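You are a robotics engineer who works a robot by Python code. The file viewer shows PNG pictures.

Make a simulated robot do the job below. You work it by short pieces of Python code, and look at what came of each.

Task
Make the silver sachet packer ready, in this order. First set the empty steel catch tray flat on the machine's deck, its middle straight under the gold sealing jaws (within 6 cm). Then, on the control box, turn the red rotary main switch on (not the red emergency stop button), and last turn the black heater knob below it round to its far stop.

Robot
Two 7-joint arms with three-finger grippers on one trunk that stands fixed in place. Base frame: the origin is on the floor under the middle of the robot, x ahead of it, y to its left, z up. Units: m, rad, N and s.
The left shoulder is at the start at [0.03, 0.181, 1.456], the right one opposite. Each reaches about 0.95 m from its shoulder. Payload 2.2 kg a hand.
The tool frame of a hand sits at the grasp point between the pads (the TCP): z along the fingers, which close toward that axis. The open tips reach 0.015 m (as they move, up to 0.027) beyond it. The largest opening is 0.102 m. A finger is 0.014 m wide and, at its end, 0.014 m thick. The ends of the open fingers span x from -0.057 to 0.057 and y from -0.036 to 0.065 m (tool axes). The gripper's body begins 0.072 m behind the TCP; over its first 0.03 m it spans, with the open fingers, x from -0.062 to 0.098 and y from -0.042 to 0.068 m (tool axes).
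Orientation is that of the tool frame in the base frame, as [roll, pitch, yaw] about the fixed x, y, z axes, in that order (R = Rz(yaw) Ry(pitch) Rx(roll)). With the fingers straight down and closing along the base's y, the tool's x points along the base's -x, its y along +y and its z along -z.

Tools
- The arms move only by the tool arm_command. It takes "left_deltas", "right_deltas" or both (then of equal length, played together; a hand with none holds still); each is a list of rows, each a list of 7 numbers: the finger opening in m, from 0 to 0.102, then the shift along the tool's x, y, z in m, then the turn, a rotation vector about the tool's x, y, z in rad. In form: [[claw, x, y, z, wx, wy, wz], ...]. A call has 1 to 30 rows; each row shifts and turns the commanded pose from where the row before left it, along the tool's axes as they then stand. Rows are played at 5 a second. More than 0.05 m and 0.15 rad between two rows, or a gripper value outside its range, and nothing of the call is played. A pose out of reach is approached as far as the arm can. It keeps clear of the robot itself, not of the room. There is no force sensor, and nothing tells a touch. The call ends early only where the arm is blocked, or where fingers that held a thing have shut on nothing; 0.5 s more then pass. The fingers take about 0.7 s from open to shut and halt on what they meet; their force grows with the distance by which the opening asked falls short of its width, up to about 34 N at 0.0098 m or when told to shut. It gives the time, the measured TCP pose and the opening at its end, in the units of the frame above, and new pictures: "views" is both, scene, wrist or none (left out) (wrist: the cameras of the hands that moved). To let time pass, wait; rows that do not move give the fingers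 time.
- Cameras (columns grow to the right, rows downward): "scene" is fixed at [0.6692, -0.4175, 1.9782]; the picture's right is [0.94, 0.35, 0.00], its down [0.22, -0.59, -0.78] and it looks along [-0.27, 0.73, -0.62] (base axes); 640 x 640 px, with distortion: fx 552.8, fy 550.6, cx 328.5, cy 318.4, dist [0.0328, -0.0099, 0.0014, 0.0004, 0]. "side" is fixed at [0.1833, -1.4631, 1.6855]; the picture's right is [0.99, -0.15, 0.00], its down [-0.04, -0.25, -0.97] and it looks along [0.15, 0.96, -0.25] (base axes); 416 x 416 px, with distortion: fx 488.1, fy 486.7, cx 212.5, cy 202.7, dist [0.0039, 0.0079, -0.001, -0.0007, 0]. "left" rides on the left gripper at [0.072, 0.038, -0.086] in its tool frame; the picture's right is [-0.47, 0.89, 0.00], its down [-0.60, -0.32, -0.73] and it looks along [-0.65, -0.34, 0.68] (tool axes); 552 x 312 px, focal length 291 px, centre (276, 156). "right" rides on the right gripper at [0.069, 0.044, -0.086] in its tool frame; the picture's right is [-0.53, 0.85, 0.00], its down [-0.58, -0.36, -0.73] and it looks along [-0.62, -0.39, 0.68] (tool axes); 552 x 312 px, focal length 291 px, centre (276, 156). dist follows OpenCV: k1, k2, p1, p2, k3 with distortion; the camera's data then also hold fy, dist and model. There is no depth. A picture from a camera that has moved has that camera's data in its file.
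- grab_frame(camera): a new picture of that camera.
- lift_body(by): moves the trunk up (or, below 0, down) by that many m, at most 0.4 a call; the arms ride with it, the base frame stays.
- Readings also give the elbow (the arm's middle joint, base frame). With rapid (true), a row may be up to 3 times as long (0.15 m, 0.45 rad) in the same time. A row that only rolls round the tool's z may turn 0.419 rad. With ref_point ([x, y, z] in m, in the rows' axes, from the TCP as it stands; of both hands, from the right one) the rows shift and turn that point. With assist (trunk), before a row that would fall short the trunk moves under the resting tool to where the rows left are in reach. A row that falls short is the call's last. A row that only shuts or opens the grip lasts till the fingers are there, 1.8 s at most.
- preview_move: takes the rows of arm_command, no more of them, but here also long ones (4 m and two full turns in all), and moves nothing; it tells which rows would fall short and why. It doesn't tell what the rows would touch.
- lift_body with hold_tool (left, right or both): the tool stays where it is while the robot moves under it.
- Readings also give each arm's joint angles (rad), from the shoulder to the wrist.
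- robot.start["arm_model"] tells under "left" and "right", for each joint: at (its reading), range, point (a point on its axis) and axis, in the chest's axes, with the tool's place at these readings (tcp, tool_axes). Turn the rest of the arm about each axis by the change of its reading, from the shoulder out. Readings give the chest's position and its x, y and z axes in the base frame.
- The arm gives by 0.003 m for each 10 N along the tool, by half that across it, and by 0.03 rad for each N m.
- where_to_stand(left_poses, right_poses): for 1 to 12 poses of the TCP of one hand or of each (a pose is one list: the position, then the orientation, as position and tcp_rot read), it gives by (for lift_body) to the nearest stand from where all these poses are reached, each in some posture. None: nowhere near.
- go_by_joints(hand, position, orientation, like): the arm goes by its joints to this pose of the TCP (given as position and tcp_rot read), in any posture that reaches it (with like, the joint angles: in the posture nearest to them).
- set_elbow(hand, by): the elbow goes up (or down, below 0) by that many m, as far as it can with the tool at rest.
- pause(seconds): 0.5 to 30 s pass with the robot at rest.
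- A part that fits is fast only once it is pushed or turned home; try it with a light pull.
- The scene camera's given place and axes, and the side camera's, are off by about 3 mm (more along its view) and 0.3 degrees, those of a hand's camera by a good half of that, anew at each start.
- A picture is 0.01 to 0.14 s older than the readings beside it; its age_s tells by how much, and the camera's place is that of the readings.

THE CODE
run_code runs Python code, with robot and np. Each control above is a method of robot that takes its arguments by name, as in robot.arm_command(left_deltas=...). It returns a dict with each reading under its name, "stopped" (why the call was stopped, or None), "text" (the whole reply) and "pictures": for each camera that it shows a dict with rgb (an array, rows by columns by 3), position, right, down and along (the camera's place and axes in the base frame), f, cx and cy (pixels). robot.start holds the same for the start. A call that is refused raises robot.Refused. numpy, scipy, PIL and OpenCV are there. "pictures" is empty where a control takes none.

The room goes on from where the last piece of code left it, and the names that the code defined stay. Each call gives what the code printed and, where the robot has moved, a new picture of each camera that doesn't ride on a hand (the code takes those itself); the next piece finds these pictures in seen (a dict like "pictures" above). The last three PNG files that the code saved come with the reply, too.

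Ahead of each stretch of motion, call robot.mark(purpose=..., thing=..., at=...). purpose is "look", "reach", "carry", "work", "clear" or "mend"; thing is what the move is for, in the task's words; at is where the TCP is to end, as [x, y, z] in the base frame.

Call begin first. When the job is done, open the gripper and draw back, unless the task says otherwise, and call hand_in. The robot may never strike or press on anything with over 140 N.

Request:
begin()

```text
The code runs in /workdir/runs/start0.
time_s: 0.0
left_position: [0.314, 0.2785, 1.7494]
left_tcp_rot: [-3.139, -0.002, 3.141]
left_grip_width: 0.1001
left_joint angles: [-0.309, -0.126, -0.047, 1.412, -0.367, 1.988, 0.175]
left_elbow: [0.014, 0.316, 1.8086]
right_position: [0.3385, -0.054, 1.7218]
right_tcp_rot: [3.141, -0.002, 3.14]
right_grip_width: 0.0995
right_joint angles: [-0.757, 0.152, -0.091, 1.464, -0.264, 1.852, 0.714]
right_elbow: [0.0867, -0.2588, 1.8202]
trunk travel left (down, up): [-0.54, 0.0]
chest position: [0.003, 0.0005, 1.454]
chest axes: [[1.0, 0.0, -0.0017], [0.0, 1.0, -0.0007], [0.0017, 0.0007, 1.0]]
at 0 s; pictures: scene, side
```

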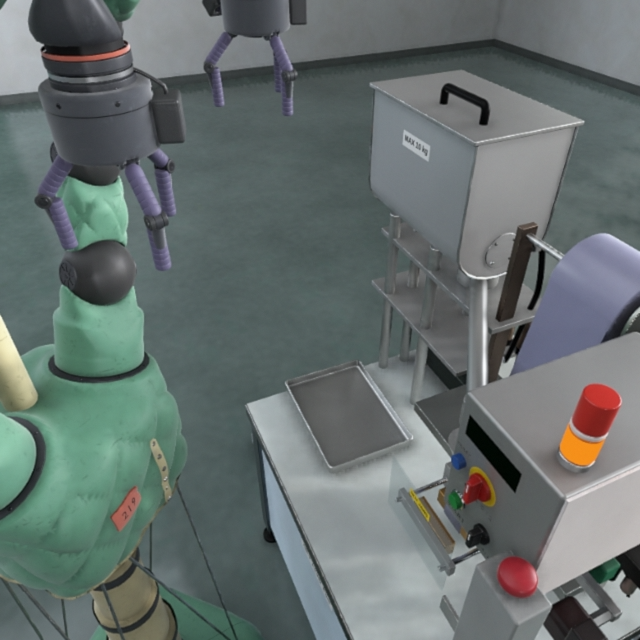

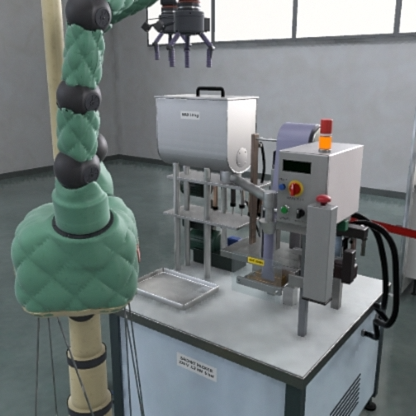

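```python
import cv2, json
from PIL import Image
print(robot.start.keys())
for k,v in robot.start.items():
    if k not in('pictures','text'): print(k,v)
for k,p in robot.start['pictures'].items():
    print(k,{a:b for a,b in p.items() if a!='rgb'})
P0={}
for c in ['scene','side','left','right']:
    r=robot.grab_frame(camera=c)
    P0[c]=r['pictures'][c]
    print(c,{a:b for a,b in P0[c].items() if a!='rgb'})
def save(p,name,box=None,s=2):
    im=Image.fromarray(p['rgb'] if isinstance(p,dict) else p)
    if box: im=im.crop(box)
    im=im.resize((int(im.width*s),int(im.height*s)),Image.LANCZOS)
    im.save(name)
save(P0['side'],'side.png',(110,80,416,386),4)
save(P0['left'],'left.png')
save(P0['right'],'right.png')
```

```text
dict_keys(['stopped', 'text', 'time_s', 'left_position', 'left_tcp_rot', 'left_grip_width', 'left_joint angles', 'left_elbow', 'right_position', 'right_tcp_rot', 'right_grip_width', 'right_joint angles', 'right_elbow', 'trunk travel left (down, up)', 'chest position', 'chest axes', 'pictures', 'arm_model'])
stopped None
time_s 0.0
left_position [0.314, 0.2785, 1.7494]
left_tcp_rot [-3.139, -0.002, 3.141]
left_grip_width 0.1001
left_joint angles [-0.309, -0.126, -0.047, 1.412, -0.367, 1.988, 0.175]
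left_elbow [0.014, 0.316, 1.8086]
right_position [0.3385, -0.054, 1.7218]
right_tcp_rot [3.141, -0.002, 3.14]
right_grip_width 0.0995
right_joint angles [-0.757, 0.152, -0.091, 1.464, -0.264, 1.852, 0.714]
right_elbow [0.0867, -0.2588, 1.8202]
trunk travel left (down, up) [-0.54, 0.0]
chest position [0.003, 0.0005, 1.454]
chest axes [[1.0, 0.0, -0.0017], [0.0, 1.0, -0.0007], [0.0017, 0.0007, 1.0]]
arm_model {'left': {'at': [-0.30962, -0.12619, -0.048, 1.41127, -0.36565, 1.98845, 0.17383], 'range': [[-2.25147, 2.25147], [-1.46608, 2.05949], [-0.45379, 1.65806], [0.03491, 2.56563], [-2.86234, 2.86234], [-2.00713, 2.00713], [-3.00197, 3.00197]], 'point': [[0.0278, 0.123, -0.1559], [0.0276, 0.1803, 0.0015], [0.0048, 0.2506, 0.1735], [0.0093, 0.3145, 0.3535], [0.0968, 0.3129, 0.431], [0.3082, 0.2756, 0.5268], [0.3083, 0.2757, 0.4568]], 'axis': [[-0.0016, 0.3423, 0.9396], [0.3053, 0.8949, -0.3255], [0.3053, 0.8949, -0.3255], [0.3053, 0.8949, -0.3255], [-0.8993, 0.1584, -0.4077], [0.1731, 0.9849, 0.0011], [-0.0024, -0.0006, 1.0]], 'slides': [False, False, False, False, False, False, False], 'tcp': [0.3087, 0.2758, 0.2983], 'tool_axes': [[-1.0, 0.0002, -0.0024], [0.0002, 1.0, 0.0006], [0.0024, 0.0006, -1.0]]}, 'right': {'at': [-0.75677, 0.15132, -0.09041, 1.46468, -0.26285, 1.85162, 0.71332], 'range': [[-2.25147, 2.25147], [-1.46608, 2.05949], [-0.45379, 1.65806], [0.03491, 2.56563], [-2.86234, 2.86234], [-2.00713, 2.00713], [-3.00197, 3.00197]], 'point': [[0.0278, -0.1247, -0.156], [0.0276, -0.1822, 0.0013], [0.0478, -0.2276, 0.1818], [0.0834, -0.2591, 0.3668], [0.1623, -0.2038, 0.4329], [0.3329, -0.0561, 0.4985], [0.3331, -0.056, 0.4285]], 'axis': [[0.0016, 0.3435, -0.9392], [-0.687, 0.6829, 0.2486], [-0.687, 0.6829, 0.2486], [-0.687, 0.6829, 0.2486], [0.7259, 0.6286, 0.2792],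 [-0.6544, 0.7562, -0.001], [0.0023, 0.0007, -1.0]], 'slides': [False, False, False, False, False, False, False], 'tcp': [0.3335, -0.0559, 0.27], 'tool_axes': [[-1.0, -0.0001, -0.0023], [-0.0001, 1.0, 0.0007], [0.0023, 0.0007, -1.0]]}}
scene {'position': array([ 0.6692, -0.4175,  1.9782]), 'right': array([0.9374, 0.3483, 0.    ]), 'down': array([ 0.2175, -0.5856, -0.7809]), 'along': array([-0.2719,  0.732 , -0.6247]), 'f': 552.8, 'cx': 328.5, 'cy': 318.4, 'fy': 550.6, 'dist': array([ 0.0328, -0.0099,  0.0014,  0.0004,  0.    ]), 'model': 'radial', 'age_s': 0.085}
right {'position': array([ 0.2701, -0.0088,  1.8067]), 'right': array([ 5.342e-01,  8.453e-01, -4.000e-04]), 'down': array([ 0.5767, -0.3641,  0.7313]), 'along': array([ 0.618 , -0.3909, -0.6821]), 'f': 290.7, 'cx': 276.0, 'cy': 156.0, 'age_s': 0.084}
left {'position': array([0.2416, 0.3161, 1.8361]), 'right': array([ 4.651e-01,  8.853e-01, -6.000e-04]), 'down': array([ 0.6045, -0.3171,  0.7308]), 'along': array([ 0.6467, -0.3402, -0.6826]), 'f': 290.7, 'cx': 276.0, 'cy': 156.0, 'age_s': 0.077}
side {'position': array([ 0.1833, -1.4631,  1.6855]), 'right': array([ 0.988 , -0.1542,  0.    ]), 'down': array([-0.0387, -0.248 , -0.968 ]), 'along': array([ 0.1492,  0.9564, -0.251 ]), 'f': 488.1, 'cx': 212.5, 'cy': 202.7, 'fy': 486.7, 'dist': array([ 0.0039,  0.0079, -0.001 , -0.0007,  0.    ]), 'model': 'radial', 'age_s': 0.094}
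scene {'position': array([ 0.6692, -0.4175,  1.9782]), 'right': array([0.9374, 0.3483, 0.    ]), 'down': array([ 0.2175, -0.5856, -0.7809]), 'along': array([-0.2719,  0.732 , -0.6247]), 'f': 552.8, 'cx': 328.5, 'cy': 318.4, 'fy': 550.6, 'dist': array([ 0.0328, -0.0099,  0.0014,  0.0004,  0.    ]), 'model': 'radial', 'age_s': 0.085}
side {'position': array([ 0.1833, -1.4631,  1.6855]), 'right': array([ 0.988 , -0.1542,  0.    ]), 'down': array([-0.0387, -0.248 , -0.968 ]), 'along': array([ 0.1492,  0.9564, -0.251 ]), 'f': 488.1, 'cx': 212.5, 'cy': 202.7, 'fy': 486.7, 'dist': array([ 0.0039,  0.0079, -0.001 , -0.0007,  0.    ]), 'model': 'radial', 'age_s': 0.094}
left {'position': array([0.2416, 0.3161, 1.8361]), 'right': array([ 4.651e-01,  8.853e-01, -6.000e-04]), 'down': array([ 0.6045, -0.3171,  0.7308]), 'along': array([ 0.6467, -0.3402, -0.6826]), 'f': 290.7, 'cx': 276.0, 'cy': 156.0, 'age_s': 0.077}
right {'position': array([ 0.2701, -0.0088,  1.8067]), 'right': array([ 5.342e-01,  8.453e-01, -4.000e-04]), 'down': array([ 0.5767, -0.3641,  0.7313]), 'along': array([ 0.618 , -0.3909, -0.6821]), 'f': 290.7, 'cx': 276.0, 'cy': 156.0, 'age_s': 0.084}
at 0 s; pictures: side.png, left.png, right.png
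```

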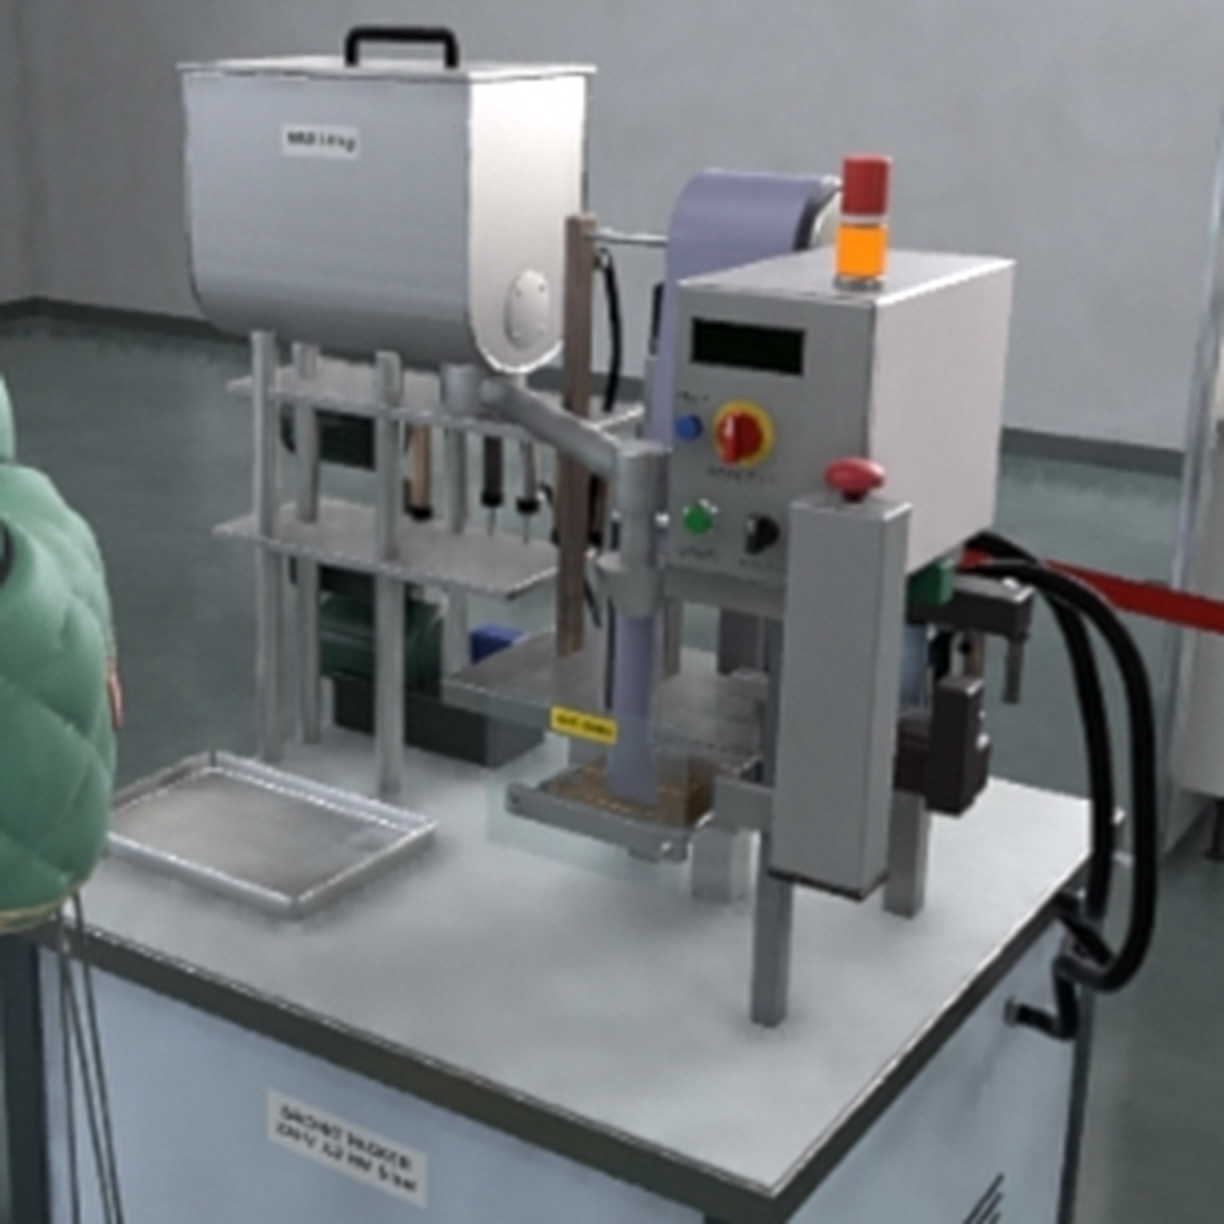

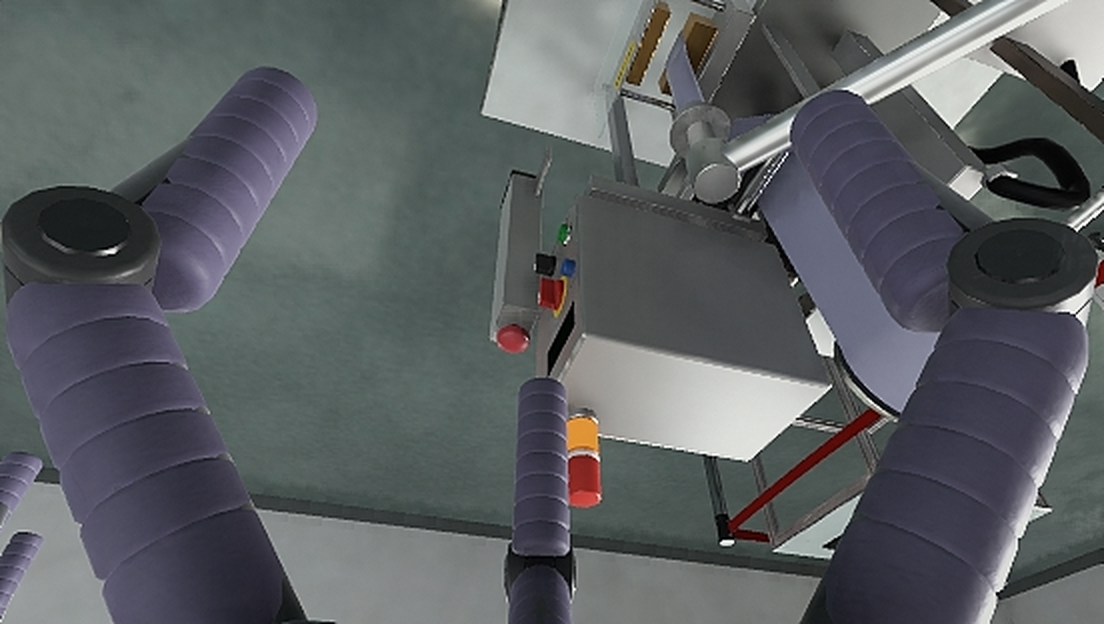

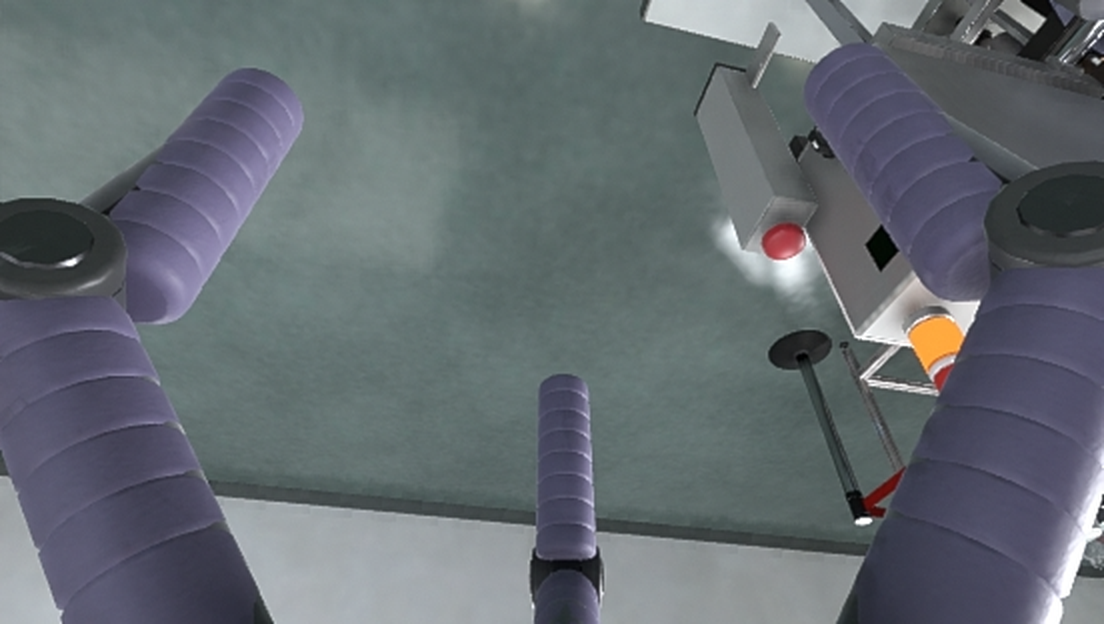

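```python
from PIL import ImageDraw
def savegrid(p,name,box,s=5,step=10,pts=None):
    im=Image.fromarray(p['rgb']).crop(box)
    im=im.resize((int(im.width*s),int(im.height*s)),Image.BICUBIC)
    d=ImageDraw.Draw(im)
    for x in range((box[0]//step+1)*step,box[2],step):
        X=(x+0.5-box[0])*s
        d.line([(X,0),(X,8)],fill=(255,255,0)); d.text((X-8,10),str(x),fill=(255,255,0))
        for y in range((box[1]//step+1)*step,box[3],step):
            Y=(y+0.5-box[1])*s
            d.ellipse([X-1,Y-1,X+1,Y+1],fill=(255,255,0))
    for y in range((box[1]//step+1)*step,box[3],step):
        Y=(y+0.5-box[1])*s
        d.line([(0,Y),(8,Y)],fill=(255,255,0)); d.text((10,Y-5),str(y),fill=(255,255,0))
    if pts is not None:
        for u,v in pts:
            X=(u+0.5-box[0])*s;Y=(v+0.5-box[1])*s
            d.line([(X-5,Y),(X+5,Y)],fill=(255,0,255));d.line([(X,Y-5),(X,Y+5)],fill=(255,0,255))
    im.save(name)
savegrid(P0['scene'],'a.png',(230,340,450,500),5.5)
savegrid(P0['scene'],'b.png',(380,370,640,640),4.5)
savegrid(P0['side'],'c.png',(115,225,325,345),6)
```

```text
at 0 s; pictures: a.png, b.png, c.png
```

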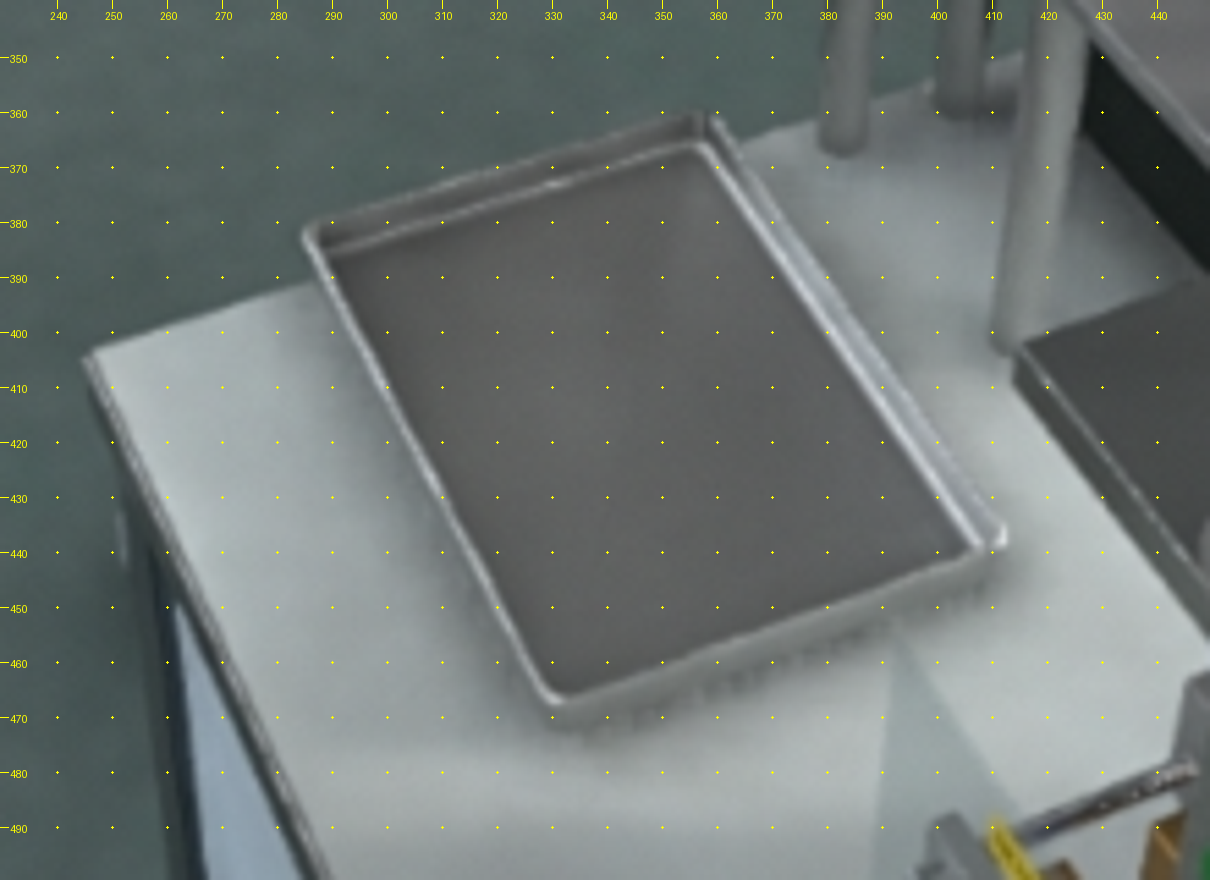

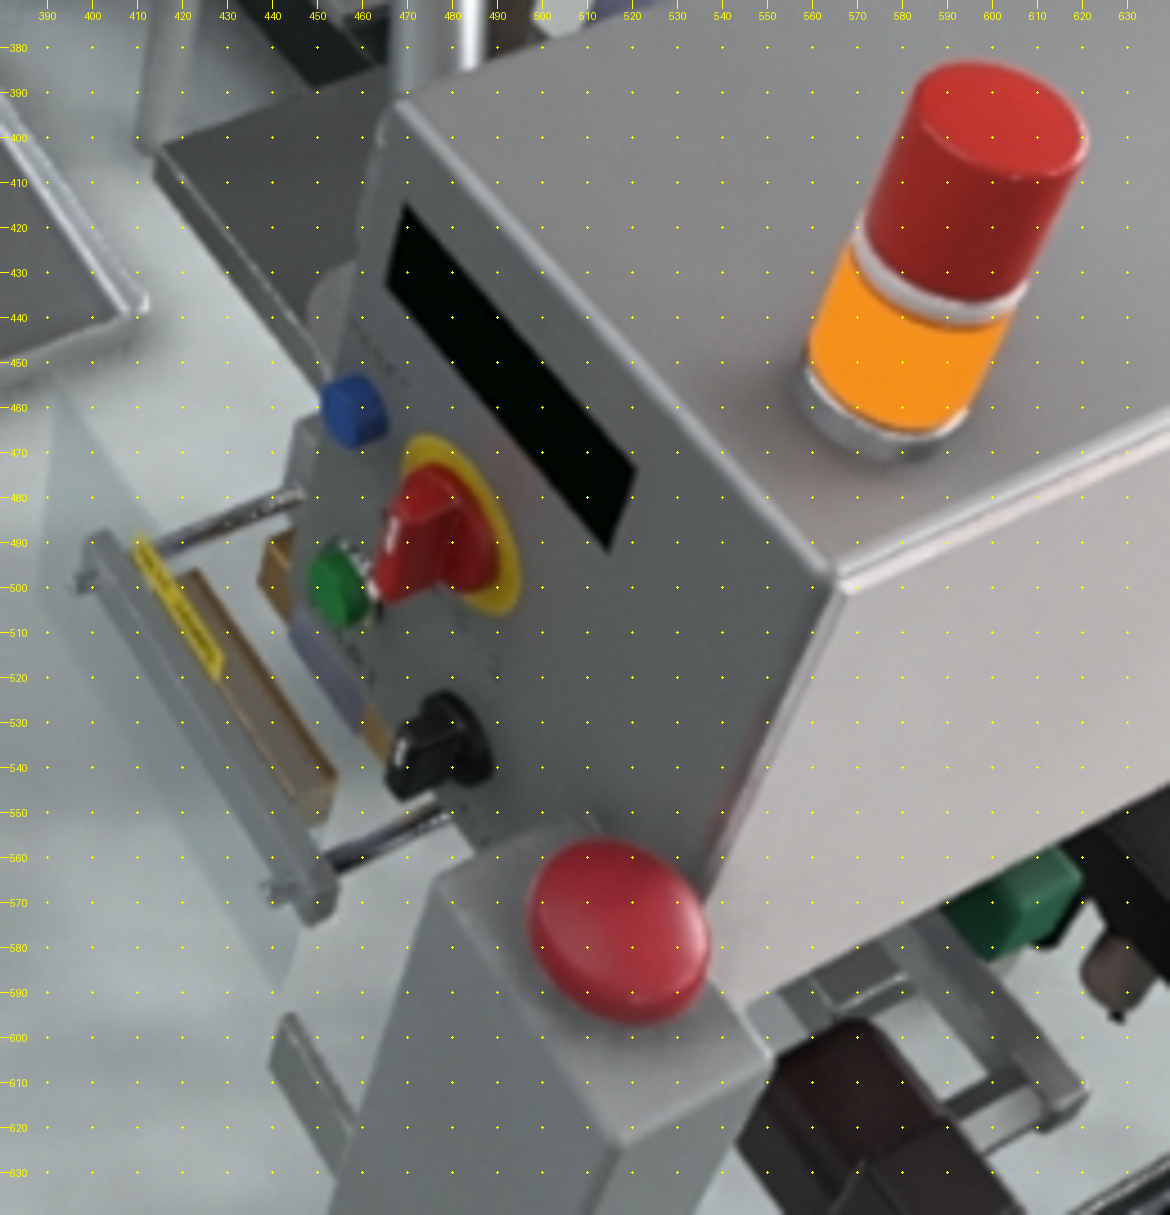

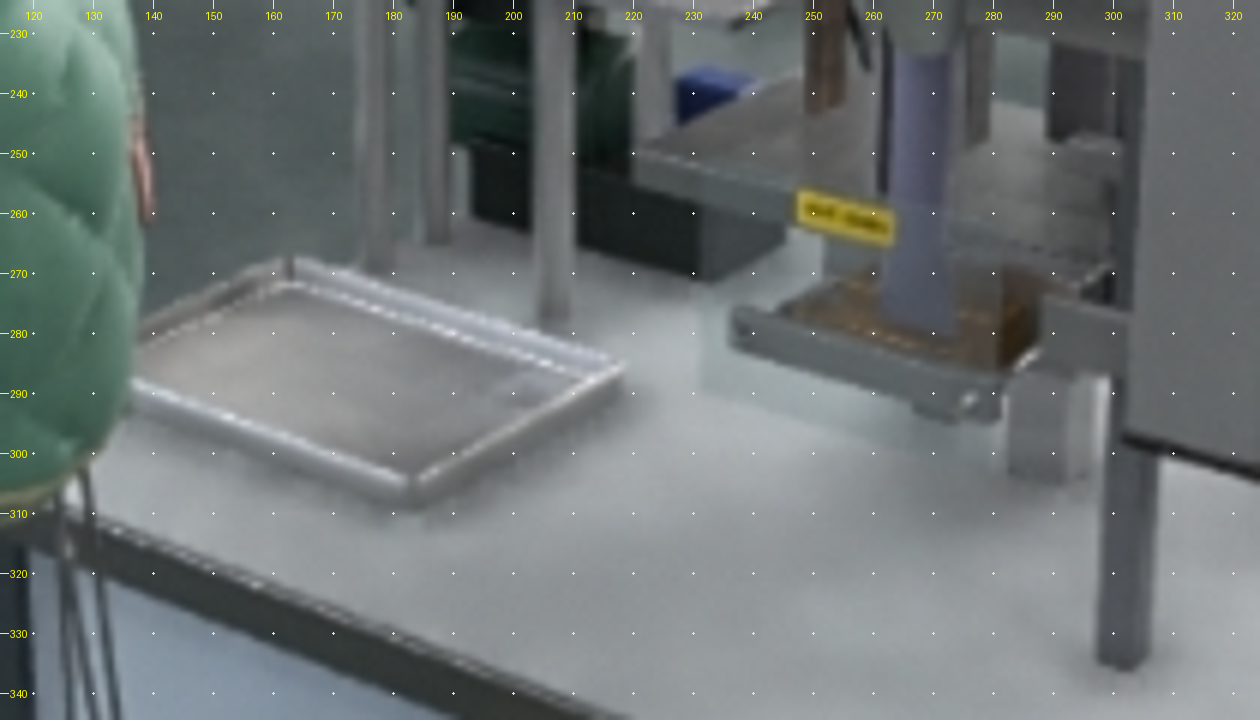

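```python
def K_of(p):
    return np.array([[p['f'],0,p['cx']],[0,p.get('fy',p['f']),p['cy']],[0,0,1.]]), np.array(p.get('dist',np.zeros(5)),float)
def Rc(p): return np.array([p['right'],p['down'],p['along']])
def ray(p,uv):
    K,D=K_of(p)
    n=cv2.undistortPoints(np.array([[uv]],float),K,D)[0,0]
    d=Rc(p).T@np.array([n[0],n[1],1.]); return np.array(p['position']),d/np.linalg.norm(d)
def proj(p,X):
    K,D=K_of(p); X=np.atleast_2d(np.array(X,float))
    Xc=(X-p['position'])@Rc(p).T
    return cv2.projectPoints(Xc,np.zeros(3),np.zeros(3),K,D)[0][:,0]
def tri(*obs):
    A=np.zeros((3,3));b=np.zeros(3)
    for p,uv in obs:
        o,d=ray(p,uv);M=np.eye(3)-np.outer(d,d);A+=M;b+=M@o
    X=np.linalg.solve(A,b)
    from scipy.optimize import least_squares
    r=least_squares(lambda X:np.concatenate([proj(p,X)[0]-uv for p,uv in obs]),X)
    return r.x,r.fun
def onplane(p,uv,z=None,n=None,c=None):
    o,d=ray(p,uv)
    if n is None: n=np.array([0,0,1.]);c=z
    return o+d*(c-n@o)/(n@d)
np.set_printoptions(precision=4,suppress=True)
S,D_,L,Rr=P0['scene'],P0['side'],P0['left'],P0['right']
for n,a,b in [('tray far-back',(358.5,360),(162.5,267.3)),('tray near-back',(413,437.5),(219,285)),('tray near-front',(329.5,468),(183,305.3)),
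  ('post1 base',(383,366),(177,269.5)),('post2',(413.5,402),(207,277.5)),('plate corner top',(415.5,402.5),(220.5,249.5)),
  ('label TL',(410.5,488.5),(247.5,256)),('label BR',(428,521),(263.5,265.5)),('bolt R',(439,567),(273,294)),
  ('box TL',(468.5,392),(279,150.5)),('box TR',(566,498),(328.5,155.5)),('lamp top',(602,396),(326.5,119.5))]:
    print(n,*tri((S,a),(D_,b)))
savegrid(D_,'a.png',(255,140,375,240),10)
savegrid(L,'b.png',(230,0,400,200),6)
savegrid(Rr,'c.png',(310,0,500,200),6)
```

```text
tray far-back [0.2958 0.8638 0.7409] [-0.6394 -0.6642  1.2276  0.7416]
tray near-back [0.5401 0.6103 0.7417] [-0.2521 -0.2279  0.5366  0.2243]
tray near-front [0.3548 0.4341 0.7387] [-0.2824 -0.2694  0.568   0.279 ]
post1 base [0.3719 0.8945 0.7117] [-0.6535 -0.6579  1.2774  0.7122]
post2 [0.5064 0.7683 0.7144] [-0.2359 -0.2212  0.4867  0.2247]
plate corner top [0.5394 0.5627 0.934 ] [-0.3688 -0.345   0.8282  0.3796]
label TL [0.5934 0.2558 1.0145] [-0.6012 -0.5174  1.4926  0.5442]
label BR [0.6418 0.2119 0.9914] [-0.196  -0.1602  0.4993  0.1548]
bolt R [0.6803 0.1907 0.8801] [-0.5873 -0.4539  1.4683  0.3774]
box TL [0.664  0.1307 1.4401] [-0.2995 -0.2676  0.9877  0.3932]
box TR [0.7899 0.0068 1.4402] [-0.1887 -0.1348  0.7464  0.1289]
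lamp top [0.7966 0.0623 1.5496] [-0.0485 -0.0369  0.2031  0.0444]
at 0 s; pictures: a.png, b.png, c.png
```

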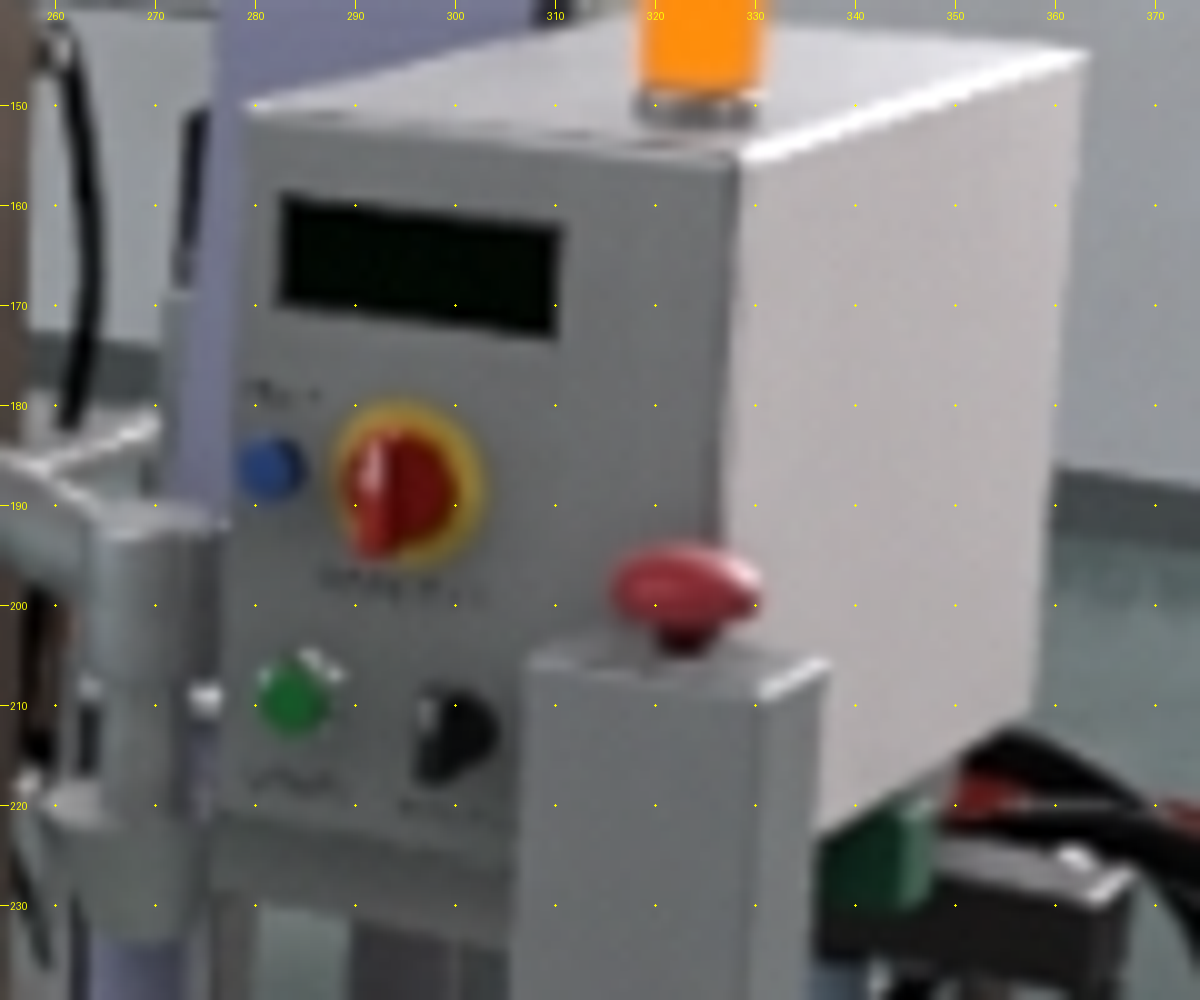

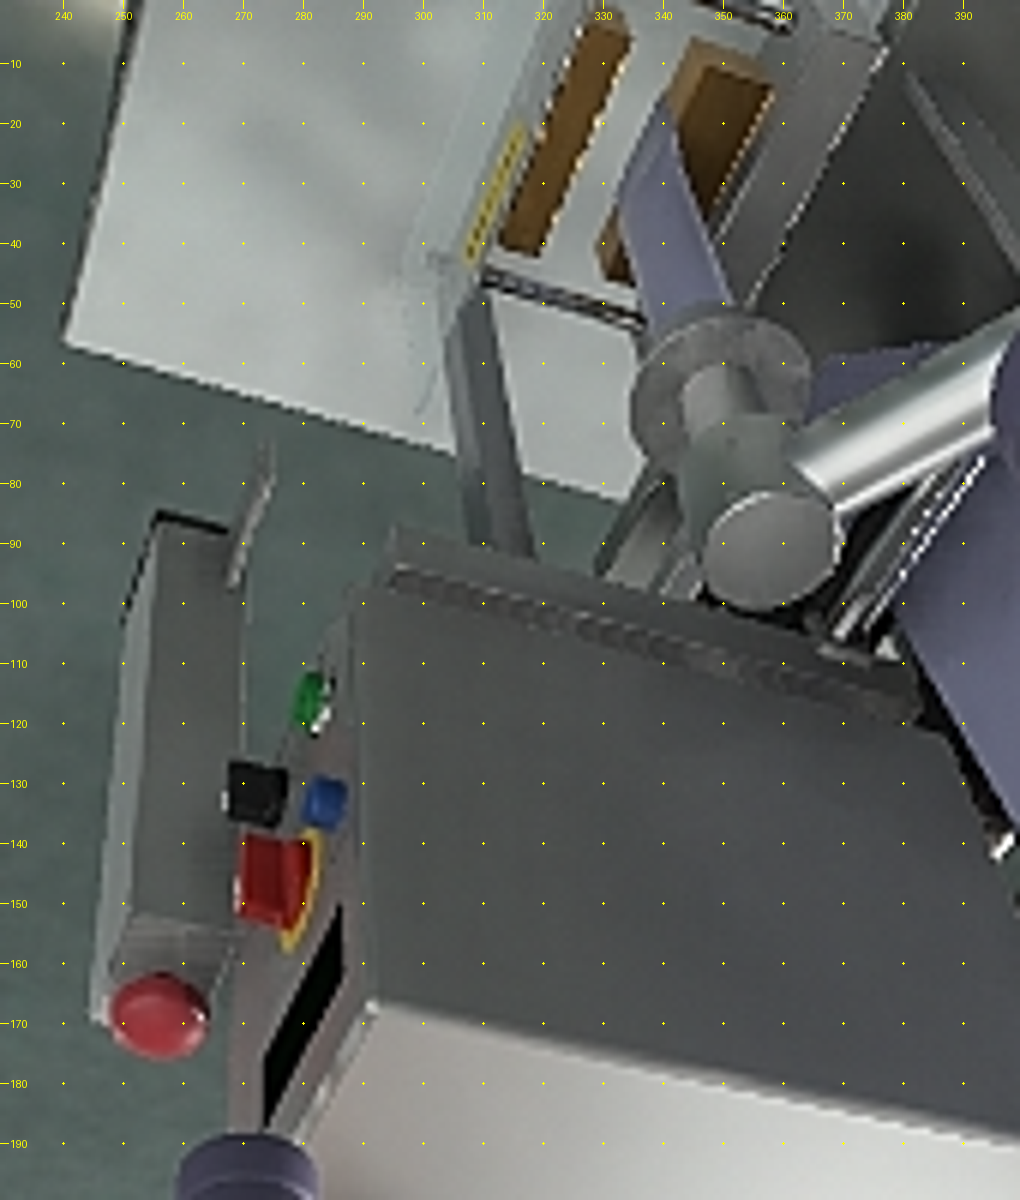

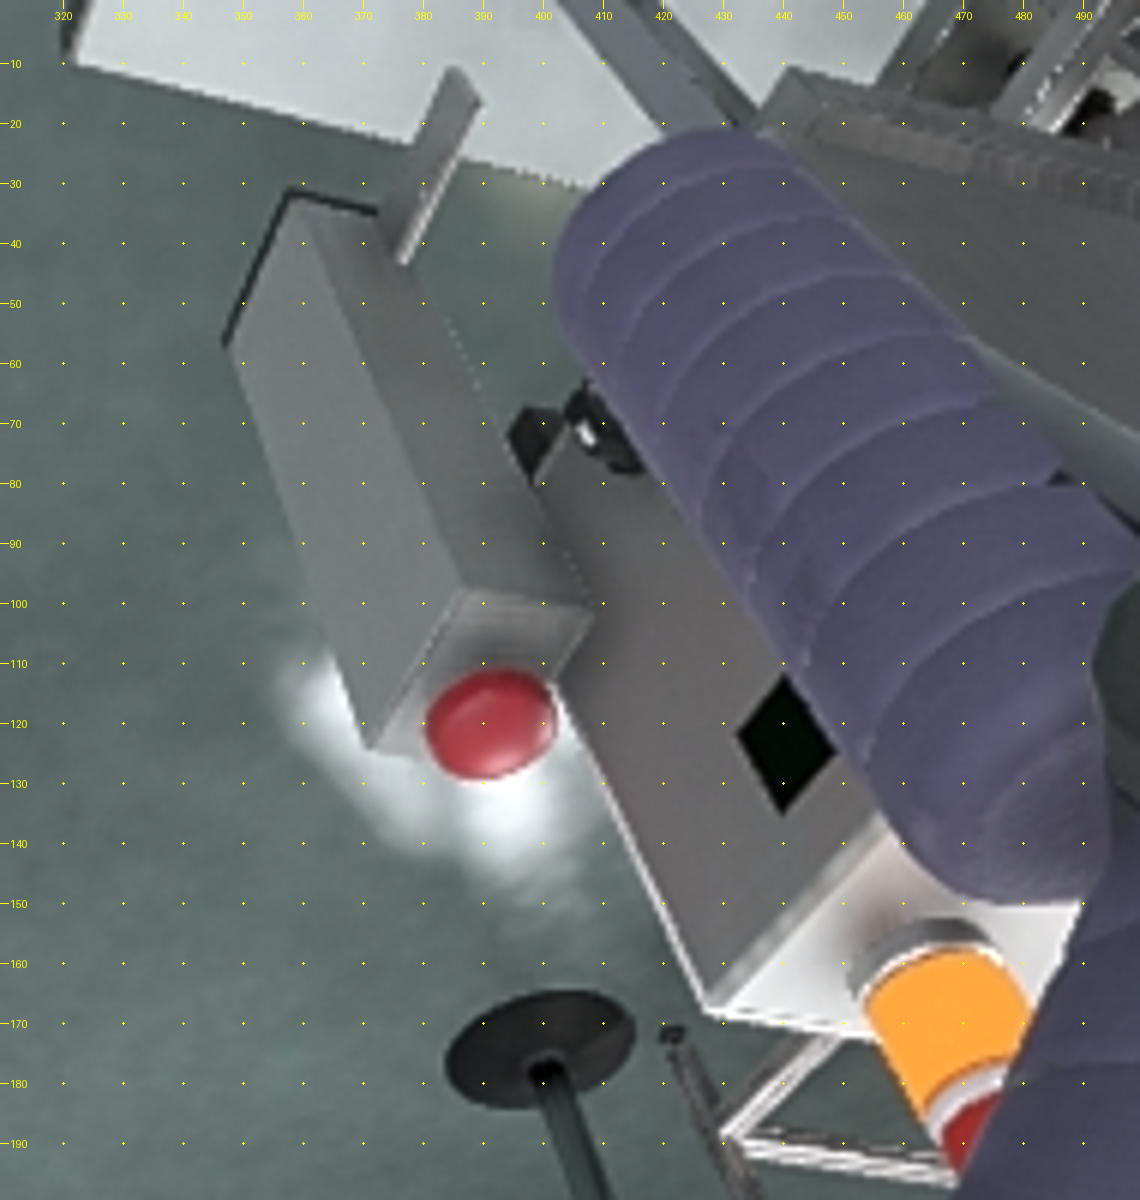

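```python
from scipy.optimize import least_squares
from scipy.spatial.transform import Rotation as Rot
obs={
'tray FB':dict(S=(358.5,360),D=(162.5,267.3)),
'tray NB':dict(S=(413,437.5),D=(219,285)),
'tray NF':dict(S=(329.5,468),D=(183,305.3)),
'post1':dict(S=(383,366),D=(177,269.5)),
'post2':dict(S=(413.5,402),D=(207,277.5)),
'plate':dict(S=(415.5,402.5),D=(220.5,249.5)),
'labelTL':dict(S=(410.5,488.5),D=(247.5,256)),
'boltR':dict(S=(439,567),D=(273,294),L=(301,43)),
'boxTL':dict(S=(468.5,392),D=(279,150.3),L=(291.3,167)),
'boxTR':dict(S=(566,498),D=(328.5,155.5),R=(427.5,168)),
'dispTL':dict(S=(469.5,414),D=(282.7,158.7)),
'dispTR':dict(S=(521,473.5),D=(310.7,162),L=(273.7,188),R=(440,135.3)),
'dispBR':dict(S=(515,493),D=(310.2,173.5),R=(432.2,121.7),L=(273.5,176)),
'dispBL':dict(S=(465,432.5),D=(282.3,169.8),L=(286,150)),
'estop':dict(S=(517,576.5),D=(323,198.5),L=(256,169),R=(391.3,120)),
'deckR':dict(D=(304.5,378),L=(240.3,56.8),R=(322,10)),
'colTL':dict(S=(476,564.5),D=(307,205.8),L=(251,152.3),R=(386.5,98)),
'colTR':dict(S=(517,624),D=(330.3,209),R=(371,124)),
'colBL':dict(D=(301.3,297.5),L=(255.5,85),R=(357.7,31.3)),
'blue':dict(S=(455,461.5),D=(281,186.5),L=(281,133)),
'green':dict(S=(452.5,501),D=(283.5,209.5),L=(279.5,116)),
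'knobmark':dict(S=(468.5,536.5),D=(297.3,210.7),L=(267,133),R=(407.3,72)),
'swmark':dict(S=(466.5,488),D=(292,186),L=(269,148)),
'yellowc':dict(S=(482,486),D=(295.3,188)),
'jawF_TL_back':dict(S=(423,496),L=(335,5.5)),
'jawF_TR_back':dict(S=(454,541.5),L=(319,42.5)),
'jawB_TL_front':dict(S=(438,490),L=(347,10)),
'tabtop':dict(S=(444,595),L=(274.5,80),R=(389,16),D=(288.5,273)),
}
cams0=dict(S=S,D=D_,L=L,R=Rr)
def adj(p,x):
    q=dict(p);R=Rot.from_rotvec(x[3:]).as_matrix()
    q['position']=np.array(p['position'])+x[:3]
    for k in('right','down','along'): q[k]=R@np.array(p[k])
    return q
def bundle(obs,cams0,sig=0.6):
    names=list(obs);cn=list(cams0)
    X0=np.array([tri(*[(cams0[c],uv) for c,uv in obs[n].items()])[0] for n in names])
    def f(x):
        cs={c:adj(cams0[c],x[6*i:6*i+6]) for i,c in enumerate(cn)}
        X=x[6*len(cn):].reshape(-1,3);r=[]
        for n,Xi in zip(names,X):
            for c,uv in obs[n].items(): r.append((proj(cs[c],Xi)[0]-uv)/sig)
        for i,c in enumerate(cn):
            k=1 if c in 'SD' else 0.6
            r.append(x[6*i:6*i+3]/(0.003*k));r.append(x[6*i+3:6*i+6]/(0.004*k))
        return np.concatenate(r)
    r=least_squares(f,np.r_[np.zeros(6*len(cn)),X0.ravel()],loss='soft_l1',f_scale=2)
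    x=r.x
    cs={c:adj(cams0[c],x[6*i:6*i+6]) for i,c in enumerate(cn)}
    return dict(zip(names,x[6*len(cn):].reshape(-1,3))),cs,{c:x[6*i:6*i+6] for i,c in enumerate(cn)}
PT,CS,CX=bundle(obs,cams0)
print(CX)
a=np.radians(-45)
U=np.array([np.cos(a),np.sin(a),0]);W=np.array([-np.sin(a),np.cos(a),0]);Z=np.array([0,0,1.])
M=np.array([U,W,Z])
for n,X in PT.items():
    print(n,X,M@X,np.round(np.concatenate([proj(CS[c],X)[0]-uv for c,uv in obs[n].items()]),1))
```

```text
{'S': array([0.    , 0.0004, 0.0001, 0.0003, 0.0013, 0.0008]), 'D': array([-0.0007,  0.001 , -0.0011, -0.0014, -0.0011, -0.0008]), 'L': array([-0.0005,  0.0014,  0.0012,  0.0016,  0.0018,  0.002 ]), 'R': array([ 0.0007, -0.002 , -0.0008, -0.0033, -0.0019, -0.0016])}
tray FB [0.2941 0.8662 0.7384] [-0.4045  0.8205  0.7384] [-0.2 -0.2  0.4  0.2]
tray NB [0.5387 0.6132 0.7385] [-0.0527  0.8145  0.7385] [ 0.2  0.1 -0.3 -0.1]
tray NF [0.3533 0.436  0.7362] [-0.0585  0.5581  0.7362] [ 0.2  0.1 -0.3 -0.1]
post1 [0.3704 0.8973 0.7089] [-0.3726  0.8964  0.7089] [-0.2 -0.2  0.5  0.2]
post2 [0.5049 0.7714 0.7112] [-0.1885  0.9025  0.7112] [ 0.2  0.2 -0.4 -0.2]
plate [0.538  0.5656 0.9312] [-0.0195  0.7804  0.9312] [ 0.  0. -0. -0.]
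labelTL [0.5923 0.258  1.012 ] [0.2364 0.6012 1.012 ] [-0.2 -0.2  0.7  0.2]
boltR [0.6792 0.1847 0.8893] [0.3497 0.6109 0.8893] [-0.3  0.6  1.3 -1.9  0.4 -1.1]
boxTL [0.6631 0.1332 1.4382] [0.3747 0.5631 1.4382] [-0.2 -0.1  0.3  0.2  0.1  0.2]
boxTR [0.789  0.0072 1.44  ] [0.5528 0.563  1.44  ] [-0.1  0.2  0.3 -0.6  0.3 -0.2]
dispTL [0.671  0.1187 1.4126] [0.3905 0.5584 1.4126] [ 0.1  0.1 -0.2 -0.1]
dispTR [0.7444 0.0475 1.4103] [0.4927 0.56   1.4103] [ 0.2 -0.1 -0.2  0.3 -0.2  0.6 -0.1 -0.4]
dispBR [0.745  0.0469 1.3714] [0.4936 0.56   1.3714] [ 0.1 -0.2 -0.1  0.5 -0.2 -0.2  0.   0.4]
dispBL [0.6708 0.1185 1.3746] [0.3905 0.5581 1.3746] [ 0.1  0.1 -0.3 -0.1 -0.  -0. ]
estop [ 0.7671 -0.0207  1.3029] [0.5571 0.5278 1.3029] [-0.  -0.1 -0.1  0.3  0.2 -0.1 -0.2  0.3]
deckR [ 0.7085 -0.094   0.7018] [0.5674 0.4345 0.7018] [-0.7  0.2  0.4  0.4 -0.1  0.3]
colTL [ 0.7197 -0.011   1.2811] [0.5167 0.5012 1.2811] [-0.   0.1  0.4 -0.6 -0.1 -0.4  0.1 -0.2]
colTR [ 0.7758 -0.0655  1.2799] [0.5949 0.5022 1.2799] [ 0.  -0.2  0.1  0.3 -0.2  0.1]
colBL [ 0.7158 -0.0119  0.9579] [0.5145 0.4977 0.9579] [ 0.2 -0.1  0.   0.  -0.1 -0.2]
blue [0.666  0.1098 1.3183] [0.3933 0.5486 1.3183] [-0.1  0.2 -0.2 -0.1  0.3  0.2]
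green [0.6752 0.1008 1.2381] [0.4062 0.5487 1.2381] [ 0.1  0.  -0.2  0.  -0.   0. ]
knobmark [0.7064 0.0466 1.2465] [0.4665 0.5324 1.2465] [ 0.  -0.1 -0.2  0.3  0.1  0.1 -0.1  0.1]
swmark [0.6886 0.0641 1.3285] [0.4416 0.5322 1.3285] [ 0.1  0.1 -0.6  0.1  0.1  0.2]
yellowc [0.7083 0.0832 1.3172] [0.442  0.5597 1.3172] [ 0.   0.  -0.2 -0. ]
jawF_TL_back [0.6148 0.3227 0.9061] [0.2065 0.663  0.9061] [ 0. -0. -0. -0.]
jawF_TR_back [0.6977 0.2378 0.9107] [0.3252 0.6615 0.9107] [ 0.1 -0.  -0.1 -0.1]
jawB_TL_front [0.6431 0.3502 0.9058] [0.2072 0.7024 0.9058] [ 0.3 -0.1 -0.4 -0.2]
tabtop [0.6958 0.073  1.0119] [0.4404 0.5436 1.0119] [-0.2 -0.2 -0.3 -0.8  0.4  0.8  0.3  0.2]
at 0 s; pictures: none, as the robot has not moved
```

```python
Sa,Da,La,Ra=CS['S'],CS['D'],CS['L'],CS['R']
for z in (0.70,0.705,0.71):
    print('z',z)
    for n,c,uv in [('deck FL',Sa,(246,403.5)),('deck front',Sa,(290,499)),('deck front',Sa,(353,638)),('deck left',Sa,(415,349)),('deck front D',Da,(130,311.5)),('deck front D',Da,(218,344)),('deckR D',Da,(304.5,378)),('deckR L',La,(240.3,56.8)),('deckR R',Ra,(322,10)),
      ('col L',Da,(282.5,303.5)),('col mid',Da,(291,305.7)),('col R',Da,(297,303.5)),('post L',Da,(297.5,335)),('post mid',Da,(303,336.5)),('post R',Da,(306,335)),('post back',Da,(337,309))]:
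        print(n,M@onplane(c,uv,z))
for n,uv in [('FF',(284.5,381.5)),('FB',(358.5,360)),('NB',(413,437.5)),('NF',(329.5,468))]:
    print(n,M@onplane(Sa,uv,0.738))
def rect(p,z,ur,wr,res=0.001):
    uu,ww=np.meshgrid(np.arange(ur[0],ur[1],res),np.arange(wr[1],wr[0],-res))
    X=np.stack([uu,ww,np.full_like(uu,z)],-1).reshape(-1,3)@M
    uv=proj(p,X).reshape(*uu.shape,2).astype(np.float32)
    im=cv2.remap(p['rgb'],uv[...,0],uv[...,1],cv2.INTER_CUBIC)
    im=Image.fromarray(im);d=ImageDraw.Draw(im)
    for u in np.arange(np.ceil(ur[0]*10)/10,ur[1],0.1):
        for w in np.arange(np.ceil(wr[0]*10)/10,wr[1],0.1):
            x=(u-ur[0])/res;y=(wr[1]-w)/res
            d.ellipse([x-1.5,y-1.5,x+1.5,y+1.5],fill=(255,255,0));d.text((x+2,y),f'{u:.1f},{w:.1f}',fill=(255,255,0))
    return im
rect(Sa,0.708,(-0.5,0.65),(0.35,1.1)).save('a.png')
rect(Da,0.708,(-0.5,0.65),(0.35,1.1)).save('b.png')
savegrid(S,'c.png',(275,350,425,480),8)
```

```text
z 0.7
deck FL [-0.4086  0.4336  0.7   ]
deck front [-0.0382  0.4346  0.7   ]
deck front [0.3302 0.4343 0.7   ]
deck left [-0.4081  1.0437  0.7   ]
deck front D [-0.2497  0.4335  0.7   ]
deck front D [0.2085 0.4426 0.7   ]
deckR D [0.5676 0.4392 0.7   ]
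deckR L [0.5672 0.4327 0.7   ]
deckR R [0.5669 0.4347 0.7   ]
col L [0.2435 0.889  0.7   ]
col mid [0.2841 0.892  0.7   ]
col R [0.2957 0.9272 0.7   ]
post L [0.4214 0.6804 0.7   ]
post mid [0.4438 0.6827 0.7   ]
post R [0.4482 0.7001 0.7   ]
post back [0.4604 0.982  0.7   ]
z 0.705
deck FL [-0.4039  0.4326  0.705 ]
deck front [-0.035   0.4336  0.705 ]
deck front [0.3319 0.4333 0.705 ]
deck left [-0.4035  1.0404  0.705 ]
deck front D [-0.2425  0.4267  0.705 ]
deck front D [0.2134 0.4358 0.705 ]
deckR D [0.5706 0.4324 0.705 ]
deckR L [0.5645 0.4326 0.705 ]
deckR R [0.5653 0.4336 0.705 ]
col L [0.2482 0.8799 0.705 ]
col mid [0.2886 0.8829 0.705 ]
col R [0.3001 0.9179 0.705 ]
post L [0.4251 0.6723 0.705 ]
post mid [0.4474 0.6747 0.705 ]
post R [0.4519 0.6919 0.705 ]
post back [0.464  0.9724 0.705 ]
z 0.71
deck FL [-0.3993  0.4316  0.71  ]
deck front [-0.0319  0.4325  0.71  ]
deck front [0.3336 0.4323 0.71  ]
deck left [-0.3989  1.037   0.71  ]
deck front D [-0.2354  0.4199  0.71  ]
deck front D [0.2182 0.4289 0.71  ]
deckR D [0.5736 0.4256 0.71  ]
deckR L [0.5617 0.4324 0.71  ]
deckR R [0.5636 0.4325 0.71  ]
col L [0.2529 0.8708 0.71  ]
col mid [0.293  0.8738 0.71  ]
col R [0.3045 0.9086 0.71  ]
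post L [0.4289 0.6643 0.71  ]
post mid [0.4511 0.6666 0.71  ]
post R [0.4555 0.6838 0.71  ]
post back [0.4675 0.9628 0.71  ]
FF [-0.4121  0.5645  0.738 ]
FB [-0.4036  0.821   0.738 ]
NB [-0.0535  0.8147  0.738 ]
NF [-0.0578  0.5574  0.738 ]
at 0 s; pictures: a.png, b.png, c.png
```

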